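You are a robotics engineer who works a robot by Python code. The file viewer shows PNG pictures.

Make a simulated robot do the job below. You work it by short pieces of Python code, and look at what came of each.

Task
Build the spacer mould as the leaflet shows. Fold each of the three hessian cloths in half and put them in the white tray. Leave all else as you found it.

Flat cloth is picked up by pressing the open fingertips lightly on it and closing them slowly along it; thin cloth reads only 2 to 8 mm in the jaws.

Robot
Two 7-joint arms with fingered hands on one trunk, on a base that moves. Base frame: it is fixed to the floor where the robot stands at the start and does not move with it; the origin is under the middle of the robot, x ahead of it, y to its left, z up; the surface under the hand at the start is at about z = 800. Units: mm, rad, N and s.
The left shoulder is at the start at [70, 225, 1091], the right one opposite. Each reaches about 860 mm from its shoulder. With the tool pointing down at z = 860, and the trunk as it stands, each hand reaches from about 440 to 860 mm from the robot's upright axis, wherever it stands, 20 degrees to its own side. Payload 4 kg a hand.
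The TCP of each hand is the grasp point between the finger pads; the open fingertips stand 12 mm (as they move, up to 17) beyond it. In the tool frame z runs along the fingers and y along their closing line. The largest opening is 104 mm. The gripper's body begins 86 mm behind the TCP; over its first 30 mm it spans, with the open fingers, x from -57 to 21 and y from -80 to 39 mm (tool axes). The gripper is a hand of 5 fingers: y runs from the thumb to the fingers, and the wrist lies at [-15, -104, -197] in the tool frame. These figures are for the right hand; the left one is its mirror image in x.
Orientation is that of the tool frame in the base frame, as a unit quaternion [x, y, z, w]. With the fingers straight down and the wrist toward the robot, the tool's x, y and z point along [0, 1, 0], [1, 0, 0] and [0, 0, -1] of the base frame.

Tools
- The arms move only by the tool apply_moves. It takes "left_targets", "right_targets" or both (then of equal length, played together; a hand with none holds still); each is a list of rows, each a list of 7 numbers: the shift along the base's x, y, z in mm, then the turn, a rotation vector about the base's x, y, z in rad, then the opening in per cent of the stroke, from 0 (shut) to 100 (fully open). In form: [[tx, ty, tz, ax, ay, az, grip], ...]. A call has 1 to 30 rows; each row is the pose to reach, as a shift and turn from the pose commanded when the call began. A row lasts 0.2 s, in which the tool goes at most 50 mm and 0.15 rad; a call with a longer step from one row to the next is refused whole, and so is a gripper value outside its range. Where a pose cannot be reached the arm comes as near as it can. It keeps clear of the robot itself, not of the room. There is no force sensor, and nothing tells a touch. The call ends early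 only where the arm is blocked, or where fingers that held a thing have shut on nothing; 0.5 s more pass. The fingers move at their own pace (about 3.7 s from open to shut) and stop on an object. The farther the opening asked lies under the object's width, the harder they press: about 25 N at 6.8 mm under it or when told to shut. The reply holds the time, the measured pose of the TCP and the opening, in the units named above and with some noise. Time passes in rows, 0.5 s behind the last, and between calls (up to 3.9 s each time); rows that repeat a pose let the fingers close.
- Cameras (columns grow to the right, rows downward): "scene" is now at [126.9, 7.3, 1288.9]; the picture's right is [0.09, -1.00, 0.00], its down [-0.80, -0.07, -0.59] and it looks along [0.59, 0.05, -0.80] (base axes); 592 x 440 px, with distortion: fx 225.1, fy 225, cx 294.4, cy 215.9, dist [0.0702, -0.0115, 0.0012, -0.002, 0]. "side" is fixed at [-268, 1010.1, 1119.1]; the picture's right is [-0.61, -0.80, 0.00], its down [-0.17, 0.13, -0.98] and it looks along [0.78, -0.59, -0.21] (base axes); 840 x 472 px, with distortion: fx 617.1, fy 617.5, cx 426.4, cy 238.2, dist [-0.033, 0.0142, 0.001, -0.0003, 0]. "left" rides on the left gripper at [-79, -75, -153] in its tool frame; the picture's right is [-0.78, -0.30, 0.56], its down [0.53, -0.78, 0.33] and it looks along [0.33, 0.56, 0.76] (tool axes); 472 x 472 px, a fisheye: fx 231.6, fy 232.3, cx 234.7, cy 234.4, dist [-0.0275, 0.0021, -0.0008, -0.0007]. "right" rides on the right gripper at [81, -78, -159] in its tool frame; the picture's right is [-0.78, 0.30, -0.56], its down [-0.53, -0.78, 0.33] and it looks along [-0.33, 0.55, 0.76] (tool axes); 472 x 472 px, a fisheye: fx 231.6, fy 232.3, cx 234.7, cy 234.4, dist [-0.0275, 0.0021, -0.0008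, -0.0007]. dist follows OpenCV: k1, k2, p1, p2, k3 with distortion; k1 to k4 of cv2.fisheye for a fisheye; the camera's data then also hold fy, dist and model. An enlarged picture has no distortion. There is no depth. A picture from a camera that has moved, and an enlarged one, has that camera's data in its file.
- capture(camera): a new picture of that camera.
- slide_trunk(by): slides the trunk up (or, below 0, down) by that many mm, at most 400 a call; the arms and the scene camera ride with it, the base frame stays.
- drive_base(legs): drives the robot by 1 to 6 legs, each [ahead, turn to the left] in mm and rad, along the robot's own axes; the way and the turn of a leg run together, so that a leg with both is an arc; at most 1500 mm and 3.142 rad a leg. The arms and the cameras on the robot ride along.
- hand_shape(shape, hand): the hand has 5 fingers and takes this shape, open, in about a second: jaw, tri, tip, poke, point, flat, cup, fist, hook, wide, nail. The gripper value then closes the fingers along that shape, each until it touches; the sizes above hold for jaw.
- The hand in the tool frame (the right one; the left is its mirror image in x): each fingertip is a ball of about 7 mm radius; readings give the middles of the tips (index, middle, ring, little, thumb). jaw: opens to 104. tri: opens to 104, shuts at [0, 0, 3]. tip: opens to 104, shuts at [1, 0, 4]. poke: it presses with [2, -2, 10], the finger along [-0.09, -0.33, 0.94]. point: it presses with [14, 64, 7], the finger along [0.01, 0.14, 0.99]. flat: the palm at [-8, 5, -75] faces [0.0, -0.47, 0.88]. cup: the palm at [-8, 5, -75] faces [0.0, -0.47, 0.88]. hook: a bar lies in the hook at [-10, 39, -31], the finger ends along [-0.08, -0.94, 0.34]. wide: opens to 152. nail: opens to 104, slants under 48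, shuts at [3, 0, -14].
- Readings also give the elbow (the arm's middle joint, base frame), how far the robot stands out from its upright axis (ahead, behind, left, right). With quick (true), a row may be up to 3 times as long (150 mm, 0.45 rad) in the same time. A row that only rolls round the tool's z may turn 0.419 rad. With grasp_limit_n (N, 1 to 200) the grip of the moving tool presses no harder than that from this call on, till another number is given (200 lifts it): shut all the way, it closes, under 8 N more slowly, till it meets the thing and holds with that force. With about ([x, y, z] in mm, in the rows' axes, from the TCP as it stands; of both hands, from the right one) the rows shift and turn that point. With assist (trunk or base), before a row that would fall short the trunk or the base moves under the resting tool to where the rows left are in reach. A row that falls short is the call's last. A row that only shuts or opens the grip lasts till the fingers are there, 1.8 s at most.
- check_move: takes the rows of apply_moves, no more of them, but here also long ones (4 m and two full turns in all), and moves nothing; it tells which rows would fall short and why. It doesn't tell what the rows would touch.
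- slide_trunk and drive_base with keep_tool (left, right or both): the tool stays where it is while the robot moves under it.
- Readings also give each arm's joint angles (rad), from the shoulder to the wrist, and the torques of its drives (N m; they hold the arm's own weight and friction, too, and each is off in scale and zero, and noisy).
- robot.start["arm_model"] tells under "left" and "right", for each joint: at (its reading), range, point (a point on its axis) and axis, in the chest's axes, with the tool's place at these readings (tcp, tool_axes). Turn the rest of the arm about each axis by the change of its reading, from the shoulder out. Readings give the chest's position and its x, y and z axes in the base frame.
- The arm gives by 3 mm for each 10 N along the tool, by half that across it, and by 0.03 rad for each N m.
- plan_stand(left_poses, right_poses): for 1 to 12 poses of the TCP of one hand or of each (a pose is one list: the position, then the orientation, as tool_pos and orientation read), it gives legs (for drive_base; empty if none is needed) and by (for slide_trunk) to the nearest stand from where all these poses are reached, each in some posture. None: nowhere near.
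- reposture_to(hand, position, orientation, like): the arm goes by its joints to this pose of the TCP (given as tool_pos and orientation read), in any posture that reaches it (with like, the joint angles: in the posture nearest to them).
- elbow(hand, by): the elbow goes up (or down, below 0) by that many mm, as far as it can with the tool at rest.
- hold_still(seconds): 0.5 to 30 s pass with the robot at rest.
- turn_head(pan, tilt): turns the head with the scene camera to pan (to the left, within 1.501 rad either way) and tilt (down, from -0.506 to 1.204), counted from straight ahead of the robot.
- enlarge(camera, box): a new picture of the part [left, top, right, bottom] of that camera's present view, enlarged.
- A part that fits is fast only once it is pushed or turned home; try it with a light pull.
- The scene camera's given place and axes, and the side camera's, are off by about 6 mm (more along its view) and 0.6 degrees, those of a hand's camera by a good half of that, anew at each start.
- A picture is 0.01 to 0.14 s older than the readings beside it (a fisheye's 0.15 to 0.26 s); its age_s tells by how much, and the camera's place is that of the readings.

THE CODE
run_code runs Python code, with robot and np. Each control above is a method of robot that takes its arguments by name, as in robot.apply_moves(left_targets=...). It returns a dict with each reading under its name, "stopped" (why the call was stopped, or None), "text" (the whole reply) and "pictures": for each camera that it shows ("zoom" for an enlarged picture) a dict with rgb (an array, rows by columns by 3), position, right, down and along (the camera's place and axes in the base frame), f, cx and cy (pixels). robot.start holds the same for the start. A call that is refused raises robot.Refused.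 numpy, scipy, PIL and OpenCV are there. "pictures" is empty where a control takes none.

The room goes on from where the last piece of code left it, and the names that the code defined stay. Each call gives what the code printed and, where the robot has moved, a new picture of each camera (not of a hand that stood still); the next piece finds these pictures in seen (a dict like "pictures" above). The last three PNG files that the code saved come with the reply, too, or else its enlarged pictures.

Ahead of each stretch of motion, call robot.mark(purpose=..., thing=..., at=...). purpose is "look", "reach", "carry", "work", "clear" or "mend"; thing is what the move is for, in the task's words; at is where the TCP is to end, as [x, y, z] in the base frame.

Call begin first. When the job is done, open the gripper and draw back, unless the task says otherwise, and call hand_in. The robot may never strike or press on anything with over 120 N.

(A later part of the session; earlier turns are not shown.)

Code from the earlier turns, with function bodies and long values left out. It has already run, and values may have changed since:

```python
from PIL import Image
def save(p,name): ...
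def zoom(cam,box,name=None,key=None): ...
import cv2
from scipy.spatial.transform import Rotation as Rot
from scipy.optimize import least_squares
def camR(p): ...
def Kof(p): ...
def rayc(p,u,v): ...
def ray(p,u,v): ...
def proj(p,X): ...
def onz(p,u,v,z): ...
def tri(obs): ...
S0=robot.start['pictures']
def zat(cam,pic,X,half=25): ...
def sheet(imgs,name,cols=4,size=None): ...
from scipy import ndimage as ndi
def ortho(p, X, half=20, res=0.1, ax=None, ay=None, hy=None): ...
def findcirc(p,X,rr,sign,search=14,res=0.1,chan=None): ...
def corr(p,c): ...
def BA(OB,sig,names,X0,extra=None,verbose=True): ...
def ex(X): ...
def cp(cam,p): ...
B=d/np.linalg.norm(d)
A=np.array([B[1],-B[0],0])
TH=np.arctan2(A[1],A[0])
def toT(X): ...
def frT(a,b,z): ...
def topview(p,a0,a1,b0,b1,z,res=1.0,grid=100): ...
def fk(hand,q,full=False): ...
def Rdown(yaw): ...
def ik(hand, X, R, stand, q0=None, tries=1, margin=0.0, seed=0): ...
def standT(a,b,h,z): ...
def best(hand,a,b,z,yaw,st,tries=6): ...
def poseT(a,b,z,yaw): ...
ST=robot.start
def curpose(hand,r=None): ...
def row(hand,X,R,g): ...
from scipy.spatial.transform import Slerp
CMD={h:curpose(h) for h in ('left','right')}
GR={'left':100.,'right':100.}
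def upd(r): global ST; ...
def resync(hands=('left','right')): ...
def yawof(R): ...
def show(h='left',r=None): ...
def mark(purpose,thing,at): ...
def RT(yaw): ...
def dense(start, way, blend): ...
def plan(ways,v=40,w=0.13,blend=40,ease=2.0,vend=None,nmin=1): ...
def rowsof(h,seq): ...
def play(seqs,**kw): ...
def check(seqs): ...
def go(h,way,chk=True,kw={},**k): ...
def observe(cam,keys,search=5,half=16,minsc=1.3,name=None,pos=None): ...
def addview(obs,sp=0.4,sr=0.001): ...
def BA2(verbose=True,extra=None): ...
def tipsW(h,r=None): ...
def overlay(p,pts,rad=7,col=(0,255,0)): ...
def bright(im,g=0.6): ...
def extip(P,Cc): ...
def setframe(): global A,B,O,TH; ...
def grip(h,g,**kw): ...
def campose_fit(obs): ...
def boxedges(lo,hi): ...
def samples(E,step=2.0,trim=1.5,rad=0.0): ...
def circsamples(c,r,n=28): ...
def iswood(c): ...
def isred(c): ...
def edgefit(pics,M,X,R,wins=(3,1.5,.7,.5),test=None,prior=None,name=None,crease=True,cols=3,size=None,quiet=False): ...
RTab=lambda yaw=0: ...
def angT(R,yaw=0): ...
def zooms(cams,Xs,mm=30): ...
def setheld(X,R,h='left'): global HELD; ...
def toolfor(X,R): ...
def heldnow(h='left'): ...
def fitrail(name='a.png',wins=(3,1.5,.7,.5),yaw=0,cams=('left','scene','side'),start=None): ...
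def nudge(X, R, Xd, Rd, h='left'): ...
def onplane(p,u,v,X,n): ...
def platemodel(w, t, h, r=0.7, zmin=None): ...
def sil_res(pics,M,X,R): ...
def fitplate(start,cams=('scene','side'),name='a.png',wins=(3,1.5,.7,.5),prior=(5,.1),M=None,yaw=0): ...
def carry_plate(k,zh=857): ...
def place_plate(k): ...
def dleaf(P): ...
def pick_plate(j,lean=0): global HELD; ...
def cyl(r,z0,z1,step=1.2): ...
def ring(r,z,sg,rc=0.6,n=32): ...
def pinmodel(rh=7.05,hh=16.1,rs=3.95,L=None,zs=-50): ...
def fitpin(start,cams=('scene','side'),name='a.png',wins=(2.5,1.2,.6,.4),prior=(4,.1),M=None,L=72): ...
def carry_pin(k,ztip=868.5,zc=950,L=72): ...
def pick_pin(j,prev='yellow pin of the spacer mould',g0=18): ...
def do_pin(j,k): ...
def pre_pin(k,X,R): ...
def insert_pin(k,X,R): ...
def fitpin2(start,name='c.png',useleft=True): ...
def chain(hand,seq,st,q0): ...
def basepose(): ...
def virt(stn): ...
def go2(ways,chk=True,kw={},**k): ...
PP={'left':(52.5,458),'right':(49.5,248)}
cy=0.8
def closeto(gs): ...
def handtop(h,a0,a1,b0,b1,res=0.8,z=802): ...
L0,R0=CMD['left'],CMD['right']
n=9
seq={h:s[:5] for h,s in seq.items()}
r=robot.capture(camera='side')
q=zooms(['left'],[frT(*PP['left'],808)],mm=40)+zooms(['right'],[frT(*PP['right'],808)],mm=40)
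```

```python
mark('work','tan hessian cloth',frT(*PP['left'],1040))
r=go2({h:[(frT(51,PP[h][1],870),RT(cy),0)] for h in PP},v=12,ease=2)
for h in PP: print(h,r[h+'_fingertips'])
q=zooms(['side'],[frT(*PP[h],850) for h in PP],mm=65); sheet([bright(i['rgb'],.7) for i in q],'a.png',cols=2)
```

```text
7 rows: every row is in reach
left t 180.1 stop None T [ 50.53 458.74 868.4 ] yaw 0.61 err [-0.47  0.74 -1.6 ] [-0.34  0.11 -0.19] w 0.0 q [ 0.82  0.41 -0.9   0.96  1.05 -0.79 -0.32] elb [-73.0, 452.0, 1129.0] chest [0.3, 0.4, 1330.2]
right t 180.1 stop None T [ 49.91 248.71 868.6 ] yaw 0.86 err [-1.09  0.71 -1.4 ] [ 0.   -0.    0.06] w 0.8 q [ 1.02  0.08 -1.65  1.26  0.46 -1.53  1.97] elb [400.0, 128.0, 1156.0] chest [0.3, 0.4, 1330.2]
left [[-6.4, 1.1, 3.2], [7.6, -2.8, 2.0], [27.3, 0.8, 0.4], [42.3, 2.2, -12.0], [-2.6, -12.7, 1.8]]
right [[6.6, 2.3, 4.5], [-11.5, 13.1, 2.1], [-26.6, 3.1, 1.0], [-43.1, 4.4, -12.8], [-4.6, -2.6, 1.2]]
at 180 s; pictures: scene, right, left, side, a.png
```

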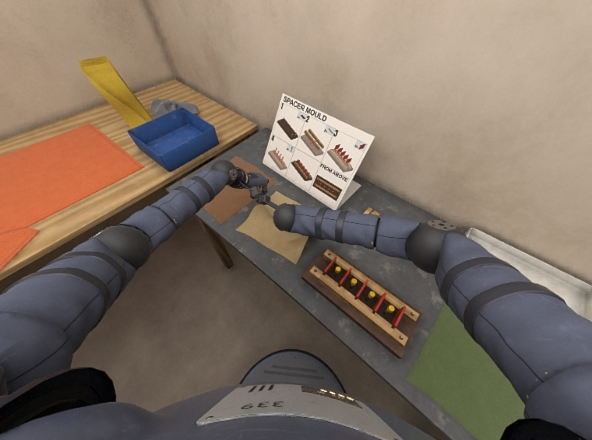

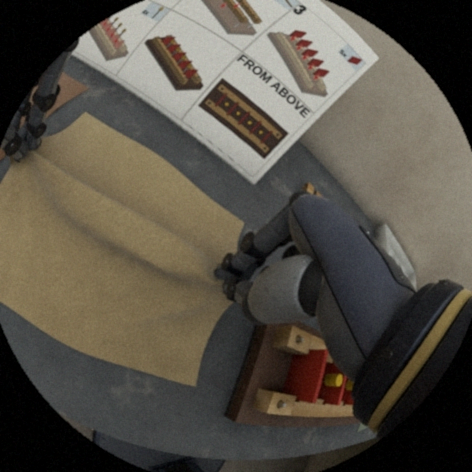

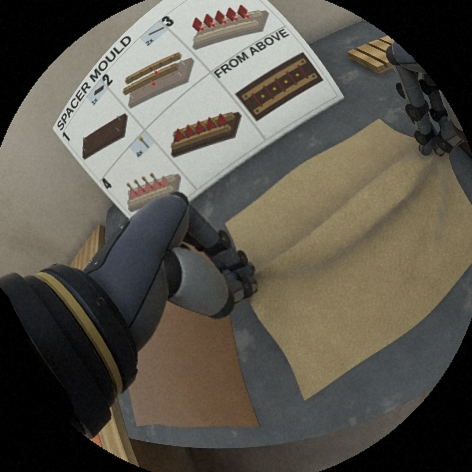

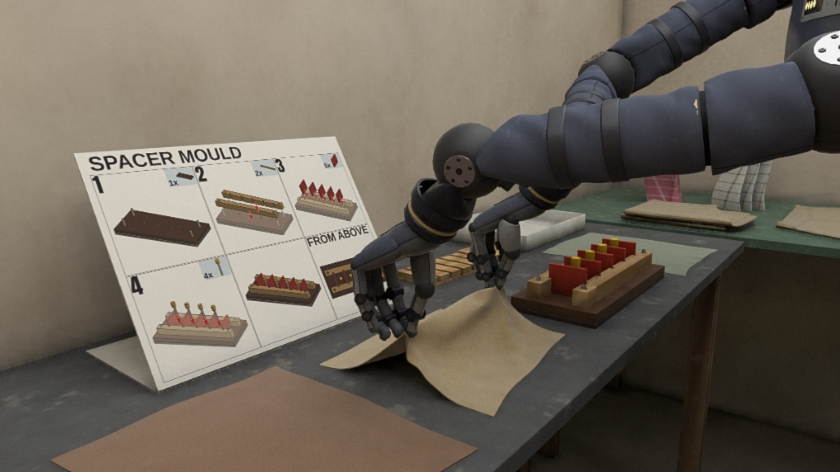

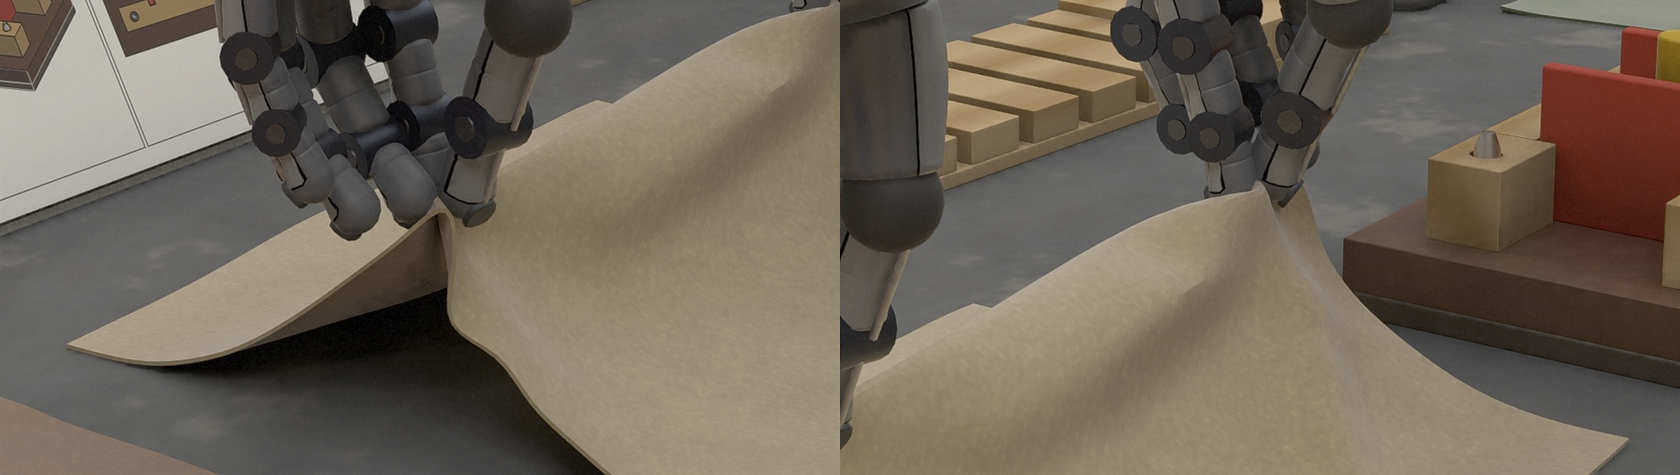

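```python
r=go2({h:[(frT(51,PP[h][1]+s*1.5,1045),RT(cy),0)] for h,s in (('left',1),('right',-1))},v=24,ease=2.5)
p=zoom('side',[330,90,590,340],'a.png')
```

```text
10 rows: every row is in reach
left t 182.5 stop None T [  50.31  459.43 1043.4 ] yaw 0.61 err [-0.69 -0.07 -1.6 ] [-0.25  0.04 -0.19] w 0.0 q [ 1.01  0.56 -0.87  1.31  1.06 -1.14 -0.08] elb [-97.0, 493.0, 1187.0] chest [0.3, 0.2, 1329.8]
right t 182.5 stop None T [  50.03  247.32 1043.5 ] yaw 0.86 err [-0.97  0.82 -1.5 ] [0.16 0.02 0.06] w 0.8 q [ 1.25  0.15 -1.47  1.58  0.65 -1.87  1.89] elb [440.0, 137.0, 1230.0] chest [0.3, 0.2, 1329.8]
at 183 s; pictures: scene, right, left, side, a.png
```

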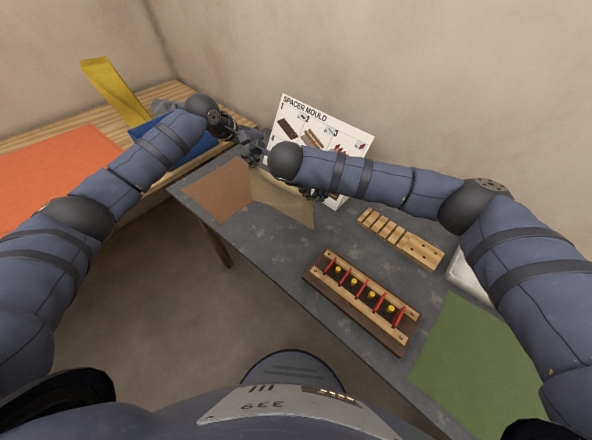

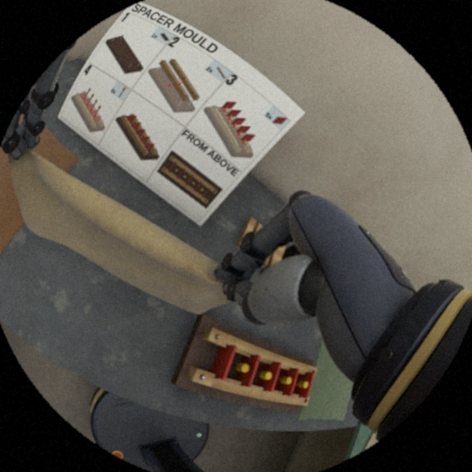

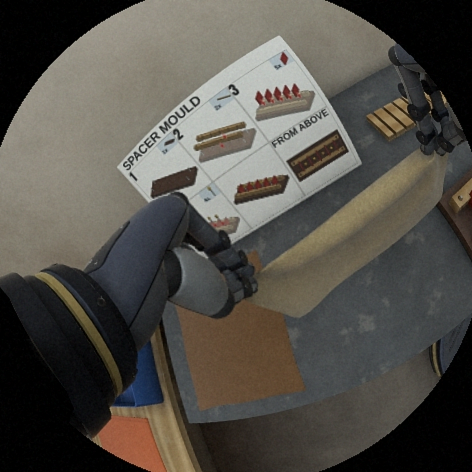

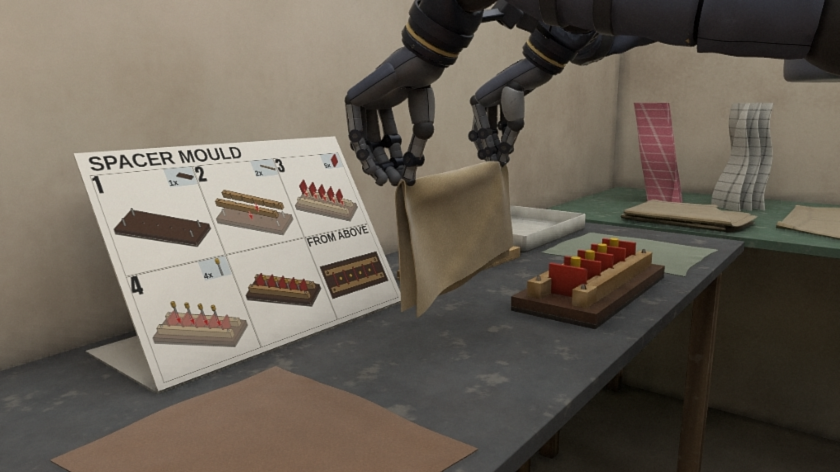

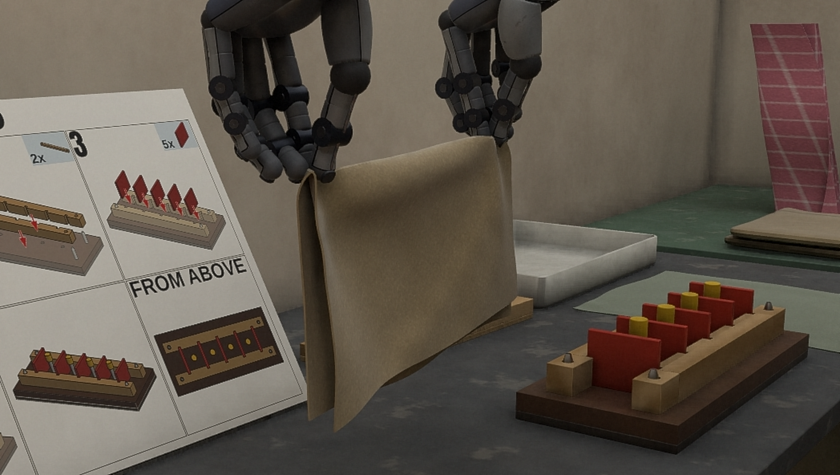

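```python
def pair(a,b,z,yaw,sep,g=0,tilt=0):
    Rz=RTab(yaw); c=frT(a,b,z); R=RT(yaw)
    if tilt: R=Rot.from_rotvec(-np.radians(tilt)*Rz[:,1]).as_matrix()@R
    return {'left':(c+Rz[:,1]*sep/2,R,g),'right':(c-Rz[:,1]*sep/2,R,g)}
def pairway(L,f=None):
    P=[pair(*l) for l in L]; return {h:[f(*p[h]) if f else p[h] for p in P] for h in ('left','right')}
def baseT():
    b=basepose(); t=toT([b[0],b[1],0]); return np.array([t[0],t[1],b[2]-TH])
def arc(p,d,th):
    h=p[2]
    if abs(th)<1e-6: return p+[d*np.cos(h),d*np.sin(h),0]
    r=d/th; return p+[r*(np.sin(h+th)-np.sin(h)),-r*(np.cos(h+th)-np.cos(h)),th]
def twoarcs(p0,p1,th1):
    o=least_squares(lambda x:(arc(arc(p0,x[0],th1),x[1],p1[2]-p0[2]-th1)-p1)[:2],[-100,100]); return [[o.x[0],th1],[o.x[1],p1[2]-p0[2]-th1]]
p0=baseT(); print(p0); TRAYST=np.array([-365,-285,0.0])
for th1 in (0,0.2,0.4,0.6,0.8):
    l=twoarcs(p0,TRAYST,th1); print(np.array(l).ravel(),arc(p0,*l[0]))
for zt in (1235,1200):
    stn=standT(*TRAYST,zt)
    for h in ('left','right'):
        w=pairway([(135,-341.5,980,0,210),(330,-341.5,915,0,210),(405,-341.5,820,0,206),(405,-341.5,900,0,206),(52,-332,812,0,208),(52,-332,985,0,208)])[h]
        print(zt,h,chain(h,[(x[0],x[1]) for x in w],stn,ST[h+'_joint angles']))
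# carry pose: where the pair is to be relative to the robot on arrival
f=virt(standT(*TRAYST,1330))
tgt={h:f(*v) for h,v in pair(135,-341.5,1072,0,212).items()}
c=toT((tgt['left'][0]+tgt['right'][0])/2); y1=yawof(tgt['left'][1]); print(c,y1)
L=[(51+(c[0]-51)*t,353+(c[1]-353)*t,1045+(c[2]-1045)*min(1,2*t),0.8+(y1-0.8)*t,212) for t in (.25,.5,.75,1)]
s=plan(pairway(L),v=32,blend=0,ease=2.5); check(s)
```

```text
[-398.96  -68.31    0.61]
[-721.51    0.    665.7    -0.61] [-990.1  -482.      0.61]
[-708.21    0.2   637.42   -0.81] [-934.87 -529.51    0.81]
[-690.08    0.4   603.99   -1.01] [-871.31 -565.09    1.01]
[-667.06    0.6   565.23   -1.21] [-801.94 -587.34    1.21]
[-639.05    0.8   520.88   -1.41] [-729.53 -595.36    1.41]
1235 left [(0.46, 1179), (0.65, 1128), None, (0.35, 1144), (0.46, 994), (0.19, 1218)]
1235 right [(0.34, 1178), (0.91, 1127), (0.34, 1106), (0.63, 1124), (0.35, 1025), (0.06, 1172)]
1200 left [(0.45, 1189), (0.67, 1118), None, (0.4, 1122), (0.38, 991), (0.17, 1233)]
1200 right [(0.33, 1170), (0.88, 1114), (0.54, 1079), (0.67, 1105), (0.27, 1013), (0.05, 1181)]
[  43.08  172.08 1071.8 ] 34.985220596293765
10 rows: every row is in reach
at 183 s; pictures: scene, side
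```

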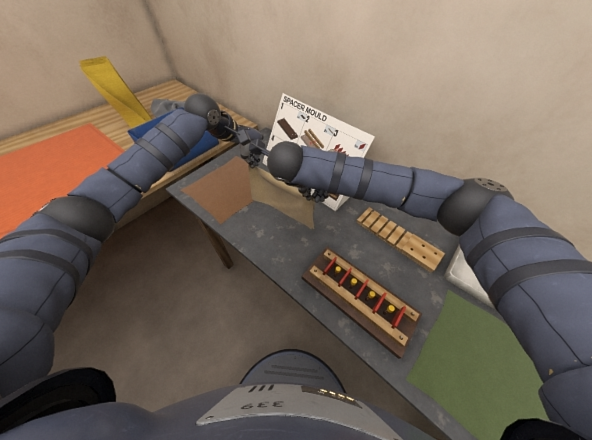

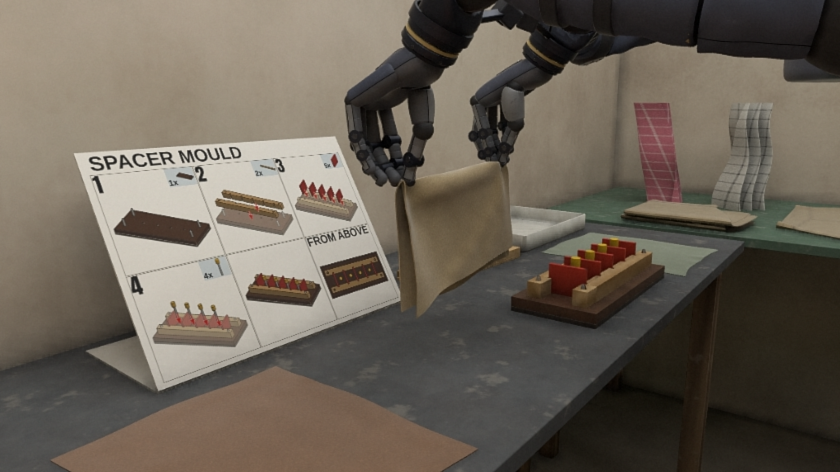

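```python
sc0=cp('scene',S0['scene']); print('leg foot',toT(onz(sc0,368,318,0)))
TRAYST=np.array([-340,-308,0.0])
for zt in (1235,1215):
    stn=standT(*TRAYST,zt)
    for h in ('left','right'):
        w=pairway([(135,-341.5,980,0,210),(330,-341.5,915,0,210),(405,-341.5,820,0,206),(405,-341.5,900,0,206),(52,-332,812,0,208),(52,-332,940,0,208),(135,-341,980,0,208)])[h]
        print(zt,h,chain(h,[(x[0],x[1]) for x in w],stn,[0.3,0.6,-0.6,2,0.6,-1.4,0.4]))
f=virt(standT(*TRAYST,1330))
tgt={h:f(*v) for h,v in pair(150,-341.5,1078,0,212).items()}
c=toT((tgt['left'][0]+tgt['right'][0])/2); y1=yawof(tgt['left'][1]); print(c,y1)
L=[(51+(c[0]-51)*t,353+(c[1]-353)*t,1045+(c[2]-1045)*min(1,2*t),0.8+(y1-0.8)*t,212) for t in (.25,.5,.75,1)]
w1=pairway(L); f2=virt(standT(*TRAYST,1230))
w2=pairway([(260,-341.5,965,0,212),(330,-341.5,915,0,212),(380,-341.5,868,0,210),(403,-341.5,820,0,206)],f2)
s=plan({h:w1[h]+w2[h] for h in w1},v=32,blend=0,ease=2.5); check(s)
```

```text
leg foot [ -77.22 -538.88    0.  ]
1235 left [(0.35, 1153), (0.76, 1122), (0.43, 1096), (0.54, 1121), (0.36, 986), (0.12, 1129), (0.35, 1198)]
1235 right [(0.27, 1137), (0.84, 1115), (0.59, 1087), (0.69, 1113), (0.3, 1007), (0.05, 1114), (0.27, 1178)]
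1215 left [(0.34, 1169), (0.78, 1119), (0.47, 1082), (0.55, 1110), (0.31, 981), (0.1, 1153), (0.34, 1202)]
1215 right [(0.26, 1146), (0.83, 1113), (0.63, 1075), (0.7, 1104), (0.26, 1000), (0.03, 1129), (0.26, 1181)]
[  21.7   185.19 1077.8 ] 34.985220596293765
20 rows: every row is in reach
at 183 s; pictures: scene, side
```

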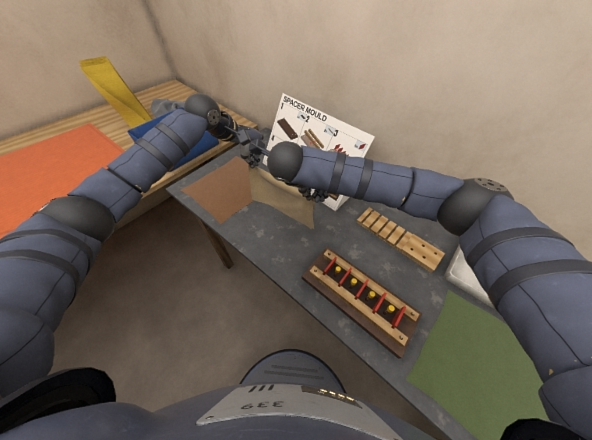

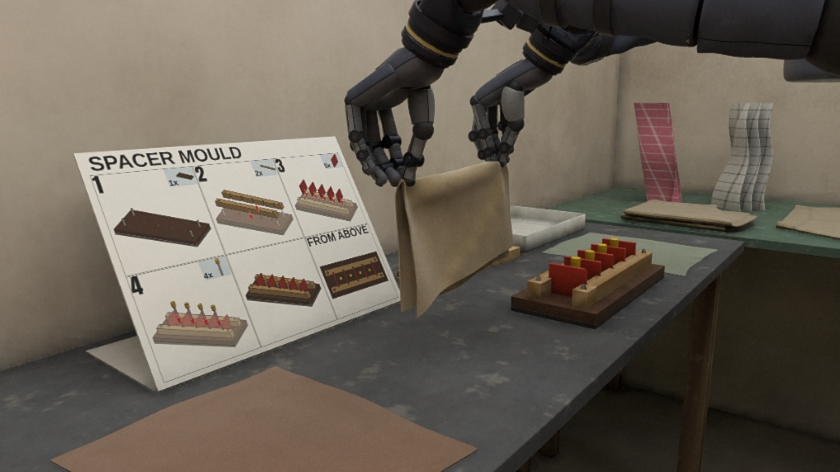

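```python
mark('carry','tan hessian cloth',frT(403,-238,820))
r=go2(w1,v=30,w=0.1,blend=0,ease=3)
def drive_to(p1,reverse):
    p0=baseT(); d=np.array(p1[:2])-p0[:2]; h=np.arctan2(d[1],d[0]); L=np.linalg.norm(d)
    if reverse: h=(h+2*np.pi)%(2*np.pi)-np.pi; L=-L
    legs=[[0,float(h-p0[2])],[float(L),0],[0,float(p1[2]-h)]]; print(legs)
    r=upd(robot.drive_base(legs=legs)); resync(); print(r['stopped'],baseT()); show('left'); show('right'); return r
r=drive_to(TRAYST,True)
```

```text
10 rows: every row is in reach
left t 185.8 stop None T [ -39.77  271.56 1076.  ] yaw 35.13 err [-0.69 -0.47 -1.8 ] [-0.18  0.18  0.14] w 0.0 q [ 0.86  0.46 -0.98  2.12  0.45 -1.82  1.11] elb [-84.0, 463.0, 1141.0] chest [0.4, -0.0, 1330.0]
right t 185.8 stop None T [  81.1    98.94 1076.5 ] yaw 35.02 err [-1.38  0.6  -1.3 ] [-0.07  0.15  0.03] w 0.8 q [ 1.29  0.82 -1.46  2.19  0.74 -1.47  1.38] elb [541.0, -51.0, 1267.0] chest [0.4, -0.0, 1330.0]
[[0, 1.201369973968702], [-246.60902067491392, 0], [0, -1.812054934936869]]
None [-339.27 -307.47   -0.03]
left t 195.8 stop None T [ 151.86 -246.16 1075.5 ] yaw -1.43 err [0. 0. 0.] [0. 0. 0.] w 0.0 q [ 0.86  0.46 -0.98  2.12  0.45 -1.82  1.11] elb [330.0, 210.0, 1141.0] chest [123.5, -213.3, 1330.0]
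right t 195.8 stop None T [ 146.19 -457.87 1076.3 ] yaw -1.43 err [0. 0. 0.] [0. 0. 0.] w 0.0 q [ 1.29  0.82 -1.45  2.19  0.74 -1.48  1.38] elb [528.0, -576.0, 1266.0] chest [123.5, -213.3, 1330.0]
at 196 s; pictures: scene, right, left, side
```

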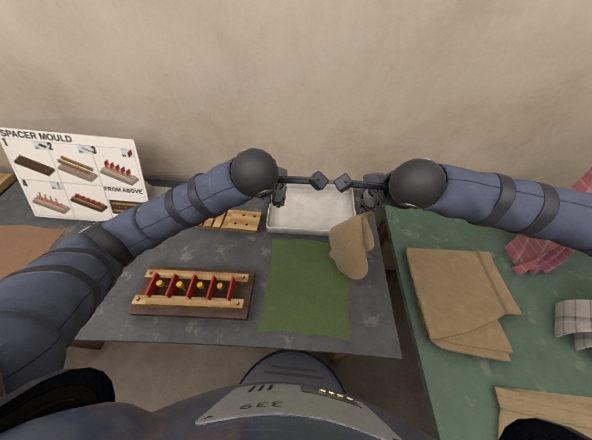

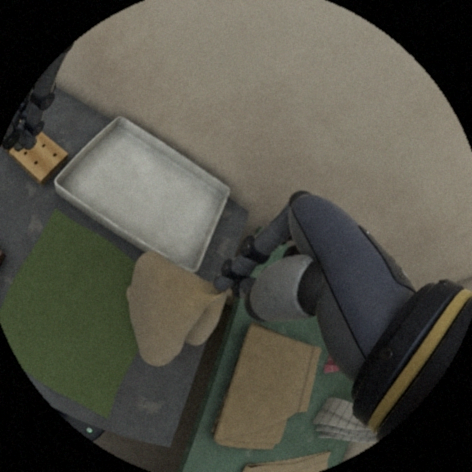

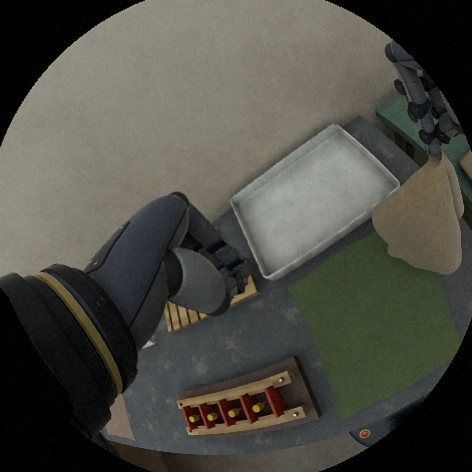

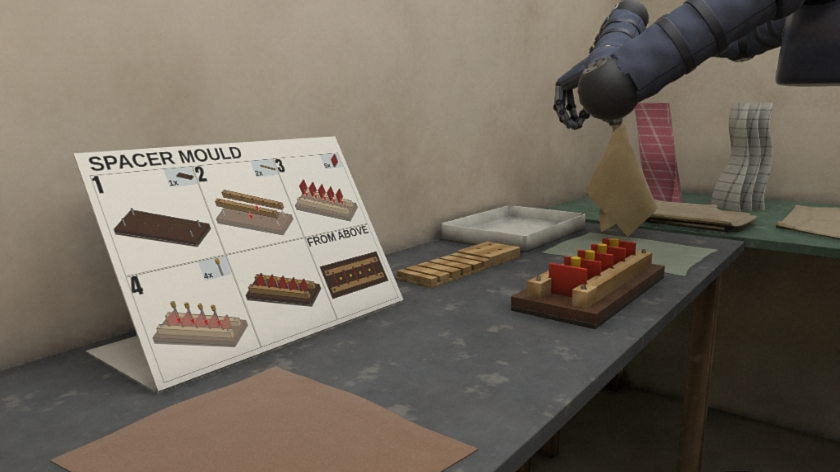

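```python
p=zoom('side',[550,100,700,260],'a.png','h_side')
a=zoom('left',[350,130,472,290],key='h_left'); b=zoom('right',[110,235,260,385],key='h_right'); c=zoom('scene',[310,195,400,295],key='h_scene')
sheet([bright(i['rgb'],.8) for i in (a,b,c)],'b.png',cols=3)
p=zoom('scene',[125,255,265,330],'c.png')
print(ST['left_fingertips'],ST['right_fingertips'])
```

```text
[[-5.3, 2.2, 4.4], [10.9, 1.5, 2.9], [26.8, 3.4, 0.6], [42.3, 4.5, -12.5], [1.7, -4.2, -0.7]] [[6.3, -5.4, 2.3], [-10.7, 16.3, 3.9], [-27.3, 2.5, 0.1], [-43.1, 4.4, -12.8], [-6.3, 1.6, -0.7]]
at 202 s; pictures: a.png, b.png, c.png
```

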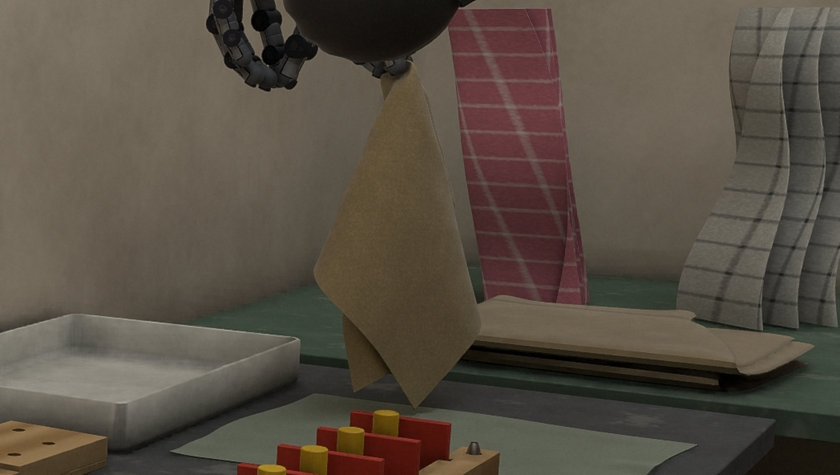

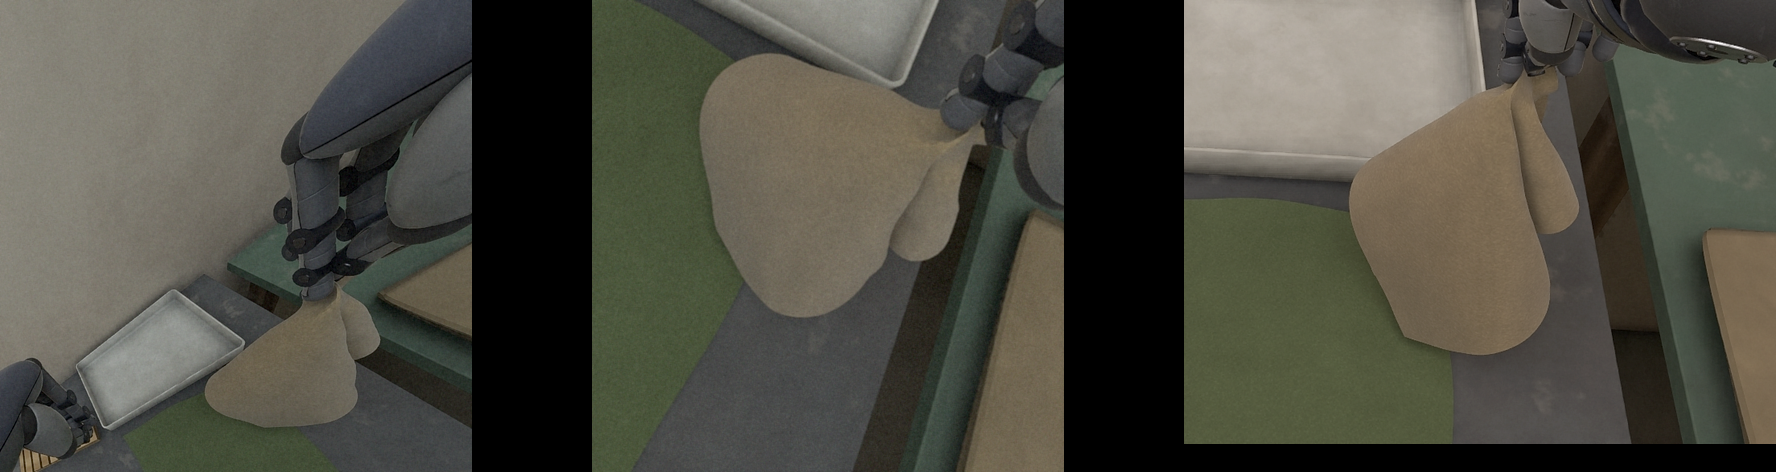

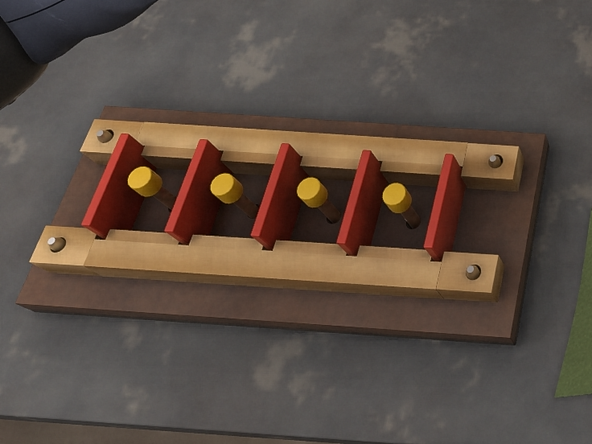

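```python
hs=cp('side',zoom('side',[550,100,700,260])); hl=cp('left',zoom('left',[350,130,472,290])); hr=cp('right',zoom('right',[110,235,260,385])); hc=cp('scene',zoom('scene',[310,195,400,295]))
def tanmask(p):
    im=cv2.GaussianBlur(np.asarray(p['rgb']).astype(np.float32),(0,0),1.5); hsv=cv2.cvtColor(im/255,cv2.COLOR_RGB2HSV)
    return (hsv[...,0]>18)&(hsv[...,0]<48)&(hsv[...,1]>0.24)
sheet([np.where(tanmask(p)[...,None],bright(p['rgb'],.7),np.asarray(p['rgb'])//3) for p in (hs,hl,hr,hc)],'a.png',cols=2)
ap=curpose('right')[0]+[0,0,-3]
Ms=[(p,tanmask(p)) for p in (hl,hr,hc)]
def inside(P):
    ok=np.ones(len(P),bool)
    for p,m in Ms:
        uv=np.round(proj(p,P)).astype(int); g=(uv[:,0]>=0)&(uv[:,0]<m.shape[1])&(uv[:,1]>=0)&(uv[:,1]<m.shape[0]); o=np.zeros(len(P),bool); o[g]=m[uv[g,1],uv[g,0]]; ok&=o
    return ok
for uv in [(315,274),(330,298),(350,325),(380,360),(400,385),(418,405),(440,380),(460,357),(478,335),(353,389),(346,340),(385,373)]:
    o_,d=ray(hs,*uv); t=np.arange(1300,1750,1.); P=o_+t[:,None]*d; ok=inside(P)
    if ok.any(): a_,b_=P[ok][0],P[ok][-1]; print(uv,toT(a_),round(np.linalg.norm(a_-ap)),' .. ',toT(b_),round(np.linalg.norm(b_-ap)))
    else: print(uv,None)
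print(toT(ap))
```

```text
(315, 274) [ 173.14 -386.45  913.81] 177  ..  [ 191.03 -430.49  907.1 ] 174
(330, 298) [ 157.35 -380.3   896.89] 193  ..  [ 211.25 -516.29  874.39] 217
(350, 325) [ 142.12 -385.92  876.17] 210  ..  [ 220.18 -589.41  839.54] 278
(380, 360) [ 129.44 -421.46  844.08] 233  ..  [ 197.84 -608.94  806.89] 311
(400, 385) [ 122.54 -451.35  819.48] 255  ..  [ 185.78 -630.79  781.54] 341
(418, 405) [ 113.79 -471.85  800.32] 275  ..  [ 141.61 -553.35  782.26] 306
(440, 380) [ 105.42 -496.75  818.11] 261  ..  [ 142.94 -610.46  794.7 ] 318
(460, 357) [ 117.8  -582.46  822.7 ] 281  ..  [ 122.29 -596.51  820.01] 290
(478, 335) [ 101.68 -575.64  844.72] 261  ..  [ 130.36 -667.89  828.27] 323
(353, 389) [ 143.55 -403.95  821.67] 257  ..  [ 227.03 -623.84  773.94] 352
(346, 340) [ 146.08 -389.63  863.27] 221  ..  [ 226.49 -598.22  823.85] 297
(385, 373) [ 126.97 -427.65  832.77] 243  ..  [ 192.39 -608.63  795.57] 319
[ 146.19 -457.87 1073.3 ]
at 202 s; pictures: a.png
```

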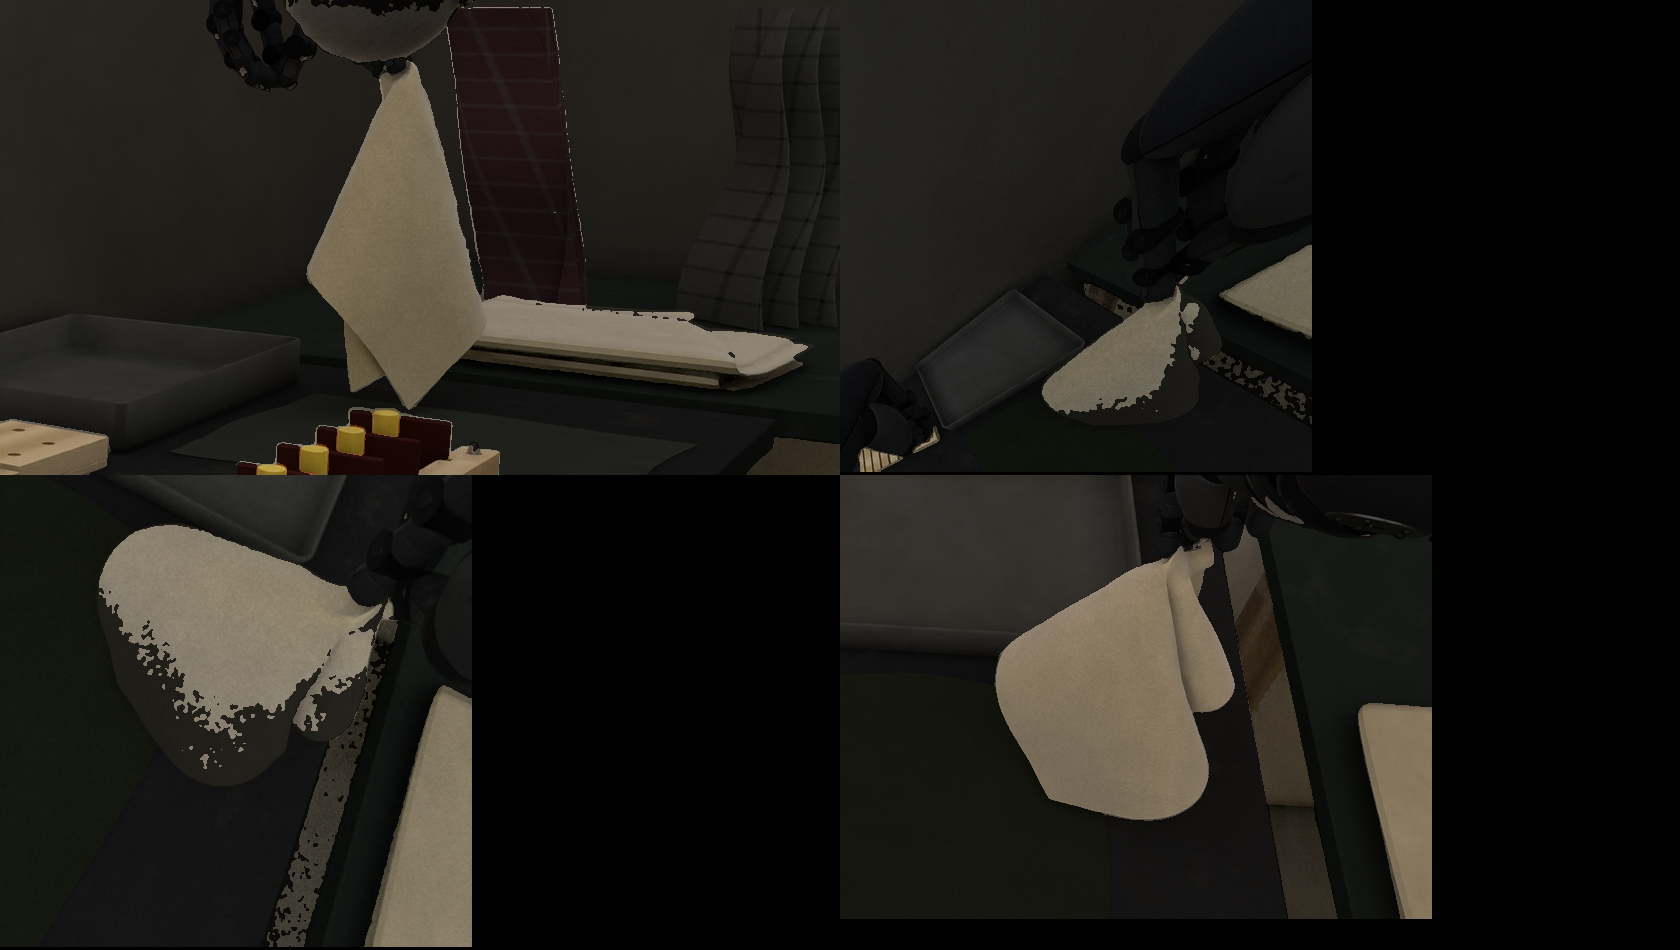

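```python
def tanmask(p,seed=None):
    im=cv2.GaussianBlur(np.asarray(p['rgb']).astype(np.float32),(0,0),1.5); hsv=cv2.cvtColor(im/255,cv2.COLOR_RGB2HSV)
    m=(hsv[...,0]>10)&(hsv[...,0]<52)&(hsv[...,1]>0.13)&(hsv[...,2]>0.24)
    m=ndi.binary_opening(m,iterations=2)
    if seed is not None:
        lab,_=ndi.label(m); m=ndi.binary_fill_holes(lab==lab[seed[1],seed[0]])
    return m
Ms=[(hl,tanmask(hl,(280,380))),(hr,tanmask(hr,(200,180))),(hc,tanmask(hc,(260,220)))]
sheet([np.where(m[...,None],bright(p['rgb'],.7),np.asarray(p['rgb'])//2) for p,m in Ms],'a.png',cols=3)
C1,e=tri([(hs,409,408),(hc,209,323)]); print('C1',toT(C1),e,np.linalg.norm(C1-ap))
for uv in [(309,274),(325,298),(346,325),(375,360),(395,386),(409,405),(435,380),(460,357),(483,330),(352,389),(346,340),(383,372)]:
    o_,d=ray(hs,*uv); t=np.arange(1300,1750,1.); P=o_+t[:,None]*d; ok=inside(P)
    if ok.any(): a_,b_=P[ok][0],P[ok][-1]; print(uv,toT(a_),round(np.linalg.norm(a_-ap)),' .. ',toT(b_),round(np.linalg.norm(b_-ap)))
    else: print(uv,None)
Image.fromarray(bright(hs['rgb'],.6)).save('b.png')
```

```text
C1 [ 105.45 -426.09  807.19] [0.24 0.24] 271.07937752998606
(309, 274) [ 180.   -391.12  912.68] 177  ..  [ 190.14 -415.86  908.9 ] 175
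(325, 298) [ 160.48 -377.97  896.91] 194  ..  [ 211.81 -506.47  875.61] 214
(346, 325) [ 144.21 -382.98  876.38] 211  ..  [ 214.88 -566.06  843.38] 263
(375, 360) [ 127.25 -404.43  847.01] 233  ..  [ 183.91 -558.51  816.39] 278
(395, 386) [ 114.92 -418.47  825.14] 253  ..  [ 162.51 -552.45  796.69] 293
(409, 405) [ 107.26 -431.56  808.33] 269  ..  [ 153.72 -565.65  778.52] 314
(435, 380) [  93.94 -449.85  827.29] 252  ..  [ 125.85 -545.76  807.51] 281
(460, 357) [  80.34 -465.33  845.15] 238  ..  [ 100.72 -529.05  832.94] 255
(483, 330) [  71.03 -488.86  864.67] 224  ..  [  75.68 -503.94  862.02] 227
(352, 389) [ 143.21 -400.92  822.23] 257  ..  [ 212.53 -583.21  782.64] 323
(346, 340) [ 145.02 -386.87  863.79] 221  ..  [ 216.58 -572.49  828.71] 279
(383, 372) [ 122.81 -411.55  836.69] 242  ..  [ 171.02 -544.48  809.43] 279
at 202 s; pictures: a.png, b.png
```

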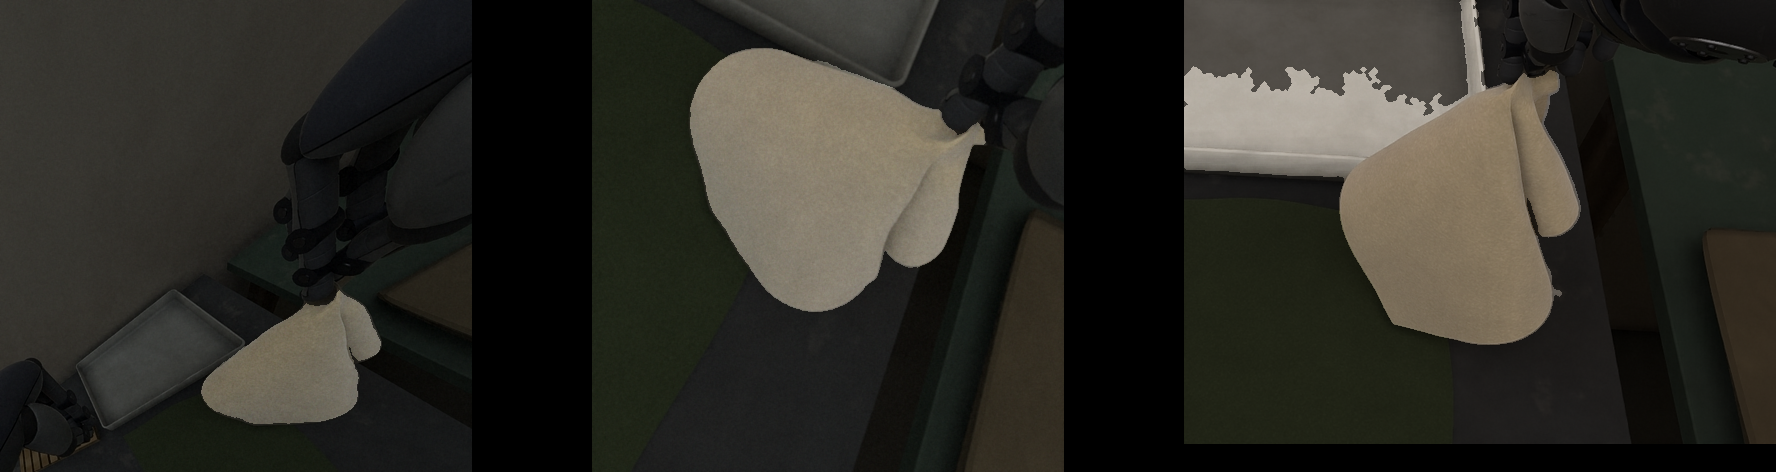

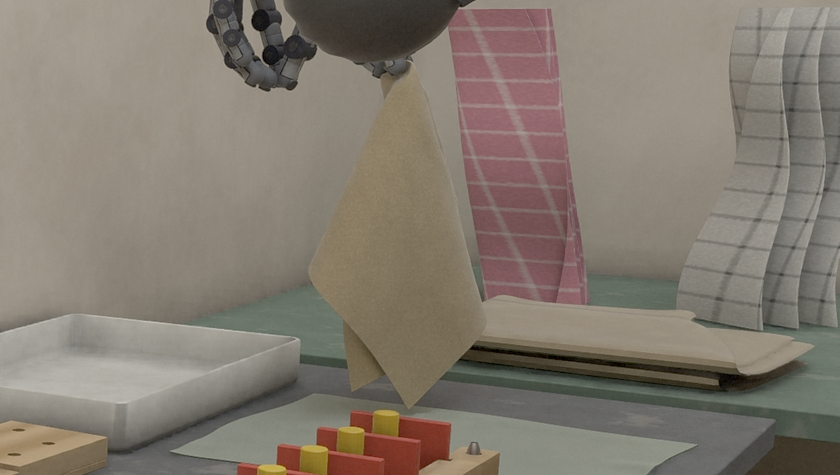

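```python
def trace_edge(p,mask,C,apx,sign,R0=226,n=400,smax=200):
    cs,_=cv2.findContours(mask.astype(np.uint8),cv2.RETR_EXTERNAL,cv2.CHAIN_APPROX_NONE); c=max(cs,key=len)[:,0].astype(float)
    c=ndi.gaussian_filter1d(c,3,axis=0,mode='wrap')
    i0=np.linalg.norm(c-proj(p,C),axis=1).argmin(); out=[(0,C)]; s=0; P=C
    for k in range(12,n,12):
        o_,d=ray(p,*c[(i0+sign*k)%len(c)]); s2=s+8
        for it in range(6):
            r_=np.hypot(R0,150-s2); b_=(apx-o_)@d; disc=b_**2-((apx-o_)@(apx-o_)-r_**2)
            Q=o_+d*(b_+np.sqrt(max(disc,0))); s2=s+np.linalg.norm(Q-P)
        s=s2;P=Q; out.append((s,Q))
        if s>smax: break
    return out
for p,m in (Ms[2],Ms[1],Ms[0]):
    print()
    for s,Q in trace_edge(p,m,C1,ap,1)[::2]:
        t=toT(Q)-toT(ap); print(round(s),toT(Q),'bearing %.0f rad %.0f'%(np.degrees(np.arctan2(t[1],t[0]))%360,np.hypot(t[0],t[1])))
```

```text
0 [ 105.45 -426.09  807.19] bearing 142 rad 52
21 [  96.89 -441.54  818.22] bearing 162 rad 52
41 [  88.34 -456.37  829.23] bearing 179 rad 58
60 [  80.92 -470.78  839.45] bearing 191 rad 67
78 [  76.53 -485.23  848.18] bearing 201 rad 75
94 [  76.68 -500.12  855.23] bearing 211 rad 81
113 [  84.6  -516.16  860.6 ] bearing 223 rad 85
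135 [ 102.22 -527.98  862.44] bearing 238 rad 83
148 [ 114.41 -532.84  862.47] bearing 247 rad 81
168 [ 133.42 -530.26  858.86] bearing 260 rad 74
189 [ 154.64 -527.74  854.96] bearing 277 rad 70

0 [ 105.45 -426.09  807.19] bearing 142 rad 52
21 [  95.57 -441.1   818.8 ] bearing 162 rad 53
42 [  85.57 -454.44  830.08] bearing 177 rad 61
61 [  76.45 -468.16  840.97] bearing 188 rad 70
80 [  70.34 -483.25  850.75] bearing 198 rad 80
96 [  69.81 -497.48  857.5 ] bearing 207 rad 86
110 [  74.05 -510.13  861.83] bearing 216 rad 89
125 [  83.59 -521.4   864.18] bearing 225 rad 89
142 [  97.89 -530.38  864.62] bearing 236 rad 87
157 [ 112.57 -531.57  862.19] bearing 245 rad 81
172 [ 111.39 -545.85  866.83] bearing 248 rad 95
189 [ 117.87 -560.65  870.18] bearing 255 rad 107
209 [ 134.96 -570.48  868.86] bearing 264 rad 113

0 [ 105.45 -426.09  807.19] bearing 142 rad 52
32 [  94.37 -451.12  823.85] bearing 173 rad 52
58 [  81.55 -468.44  838.32] bearing 189 rad 65
81 [  72.89 -485.31  850.24] bearing 201 rad 78
106 [  74.09 -507.79  860.33] bearing 215 rad 88
138 [  95.19 -530.88  865.21] bearing 235 rad 89
171 [ 122.25 -550.47  867.45] bearing 256 rad 96
199 [ 125.96 -557.02  865.48] bearing 258 rad 101
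at 202 s; pictures: none, as the robot has not moved
```

```python
def lobeR(bear,down):
    # left tool: z opposite to the bearing, tipped down; x (little finger side) downward
    hdir=-(np.cos(np.radians(bear))*A+np.sin(np.radians(bear))*B); z=hdir*np.cos(np.radians(down))-np.array([0,0,1.])*np.sin(np.radians(down))
    y=np.cross([0,0,1.],hdir); return np.c_[np.cross(y,z),y,z]
stn=tuple(basepose())
for yawr in (-50,-65,-80,-95):
  for apx in ((260,-330,1160),(230,-400,1160),(260,-400,1120)):
    bear=258+yawr; rb=np.radians(243+yawr); G=frT(apx[0]+62*np.cos(rb),apx[1]+62*np.sin(rb),apx[2]-195)
    Rl=lobeR(bear,25)
    print(yawr,apx,'R',chain('right',[(frT(*apx),RT(yawr))],stn,ST['right_joint angles']),'L',chain('left',[(G-70*Rl[:,2],Rl),(G,Rl)],stn,ST['left_joint angles']))
```

```text
-50 (260, -330, 1160) R [(0.32, 1410)] L [None, None]
-50 (230, -400, 1160) R [(0.34, 1428)] L [None, None]
-50 (260, -400, 1120) R [(0.34, 1380)] L [None, None]
-65 (260, -330, 1160) R [(0.24, 1410)] L [None, None]
-65 (230, -400, 1160) R [(0.28, 1437)] L [None, None]
-65 (260, -400, 1120) R [(0.28, 1390)] L [None, None]
-80 (260, -330, 1160) R [(0.14, 1402)] L [(0.16, 1012), (0.15, 1020)]
-80 (230, -400, 1160) R [(0.22, 1439)] L [(0.04, 1027), (0.02, 1038)]
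-80 (260, -400, 1120) R [(0.21, 1391)] L [(0.04, 1030), (0.0, 1050)]
-95 (260, -330, 1160) R [(0.03, 1384)] L [(0.34, 1001), (0.29, 1005)]
-95 (230, -400, 1160) R [(0.16, 1434)] L [(0.24, 1006), (0.19, 1013)]
-95 (260, -400, 1120) R [(0.14, 1384)] L [(0.24, 1006), (0.18, 1018)]
at 202 s; pictures: none, as the robot has not moved
```

```python
for yawr in (-75,-88):
  for apx in ((230,-360,1130),(200,-380,1130)):
   for down in (30,40):
    bear=258+yawr; rb=np.radians(243+yawr); G=frT(apx[0]+62*np.cos(rb),apx[1]+62*np.sin(rb),apx[2]-195)
    Rl=lobeR(bear,down)
    print(yawr,apx,down,'R',chain('right',[(frT(*apx),RT(yawr))],stn,ST['right_joint angles']),'L',chain('left',[(G-70*Rl[:,2],Rl),(G,Rl)],stn,ST['left_joint angles']))
yawr=-85; apx=(225,-370,1130); down=35
bear=258+yawr; rb=np.radians(243+yawr); G=frT(apx[0]+62*np.cos(rb),apx[1]+62*np.sin(rb),apx[2]-195); Rl=lobeR(bear,down)
xl,Rl0=CMD['left']; xr,Rr0=CMD['right']
Rm=Slerp([0,1],Rot.from_matrix([Rl0,Rl]))(0.45).as_matrix()
ways={'right':[(frT(170,-440,1125),RT(-35),0),(frT(*apx),RT(yawr),0)],'left':[(frT(70,-215,1030),Rm,50),(G-110*Rl[:,2],Rl,85)]}
s=plan(ways,v=25,w=0.1,blend=30,ease=3); check(s)
s2=plan({'right':ways['right']+[ways['right'][-1]],'left':ways['left']+[(G,Rl,85)]},v=25,w=0.1,blend=30); check(s2)
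print(toT(G),toT(G-110*Rl[:,2]))
```

```text
-75 (230, -360, 1130) 30 R [(0.23, 1411)] L [(0.04, 1027), (0.04, 1035)]
-75 (230, -360, 1130) 40 R [(0.23, 1411)] L [(0.0, 1033), (0.02, 1040)]
-75 (200, -380, 1130) 30 R [(0.27, 1431)] L [(0.0, 1031), (0.0, 1036)]
-75 (200, -380, 1130) 40 R [(0.27, 1431)] L [None, (0.0, 1039)]
-88 (230, -360, 1130) 30 R [(0.17, 1407)] L [(0.21, 1009), (0.18, 1013)]
-88 (230, -360, 1130) 40 R [(0.17, 1407)] L [(0.15, 1013), (0.15, 1018)]
-88 (200, -380, 1130) 30 R [(0.23, 1431)] L [(0.18, 1012), (0.15, 1014)]
-88 (200, -380, 1130) 40 R [(0.23, 1431)] L [(0.12, 1017), (0.12, 1018)]
20 rows: every row is in reach
24 rows: every row is in reach
[ 167.51 -346.77  935.  ] [  78.08 -335.79  998.09]
at 202 s; pictures: scene, side
```

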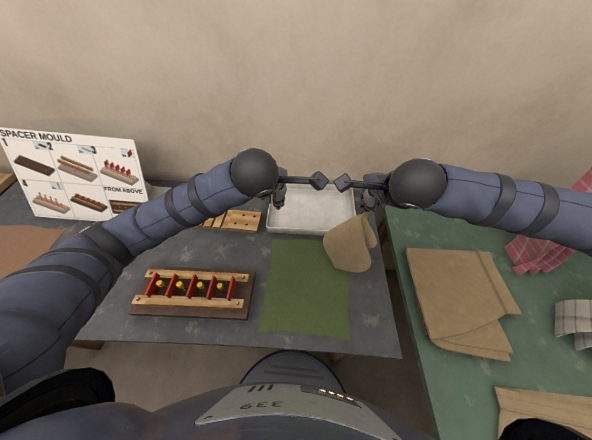

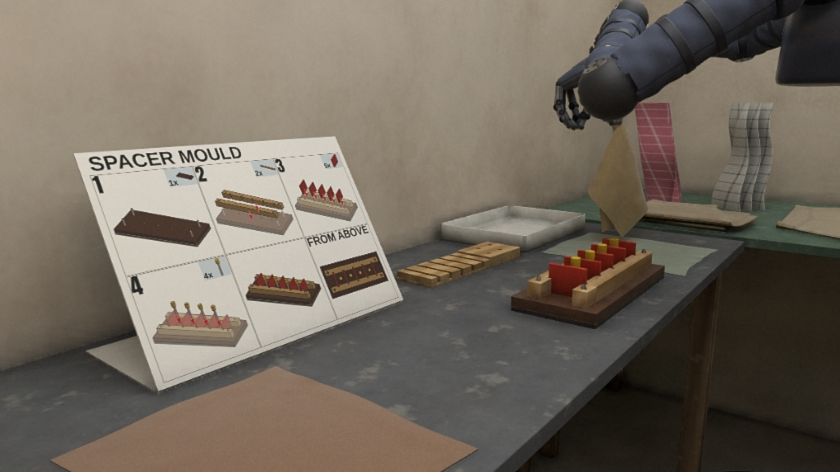

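```python
mark('mend','tan hessian cloth',G)
r=go2(ways,v=22,w=0.1,blend=30,ease=4)
print(r['right_fingertips'])
```

```text
21 rows: every row is in reach
right t 206.5 stop None T [ 225.02 -369.24 1129.9 ] yaw -85.11 err [ 0.02  0.76 -0.1 ] [-0.15  0.2  -0.11] w 0.0 q [ 1.78  0.02 -1.9   1.23  1.55 -1.9   2.58] elb [559.0, -320.0, 1391.0] chest [123.5, -213.1, 1329.7]
left t 206.5 stop None T [  77.96 -335.37  997.9 ] yaw 83.11 err [-0.12  0.43 -0.19] [ 0.06 -0.08  0.11] w 89.1 q [ 0.18 -0.1  -1.18  1.77 -1.06 -1.99  2.54] elb [211.0, -11.0, 1010.0] chest [123.5, -213.1, 1329.7]
[[5.1, -9.5, -0.3], [-10.7, 16.3, 3.9], [-27.3, 2.5, 0.1], [-43.1, 4.4, -12.8], [-4.4, 9.5, -3.1]]
at 207 s; pictures: scene, right, left, side
```

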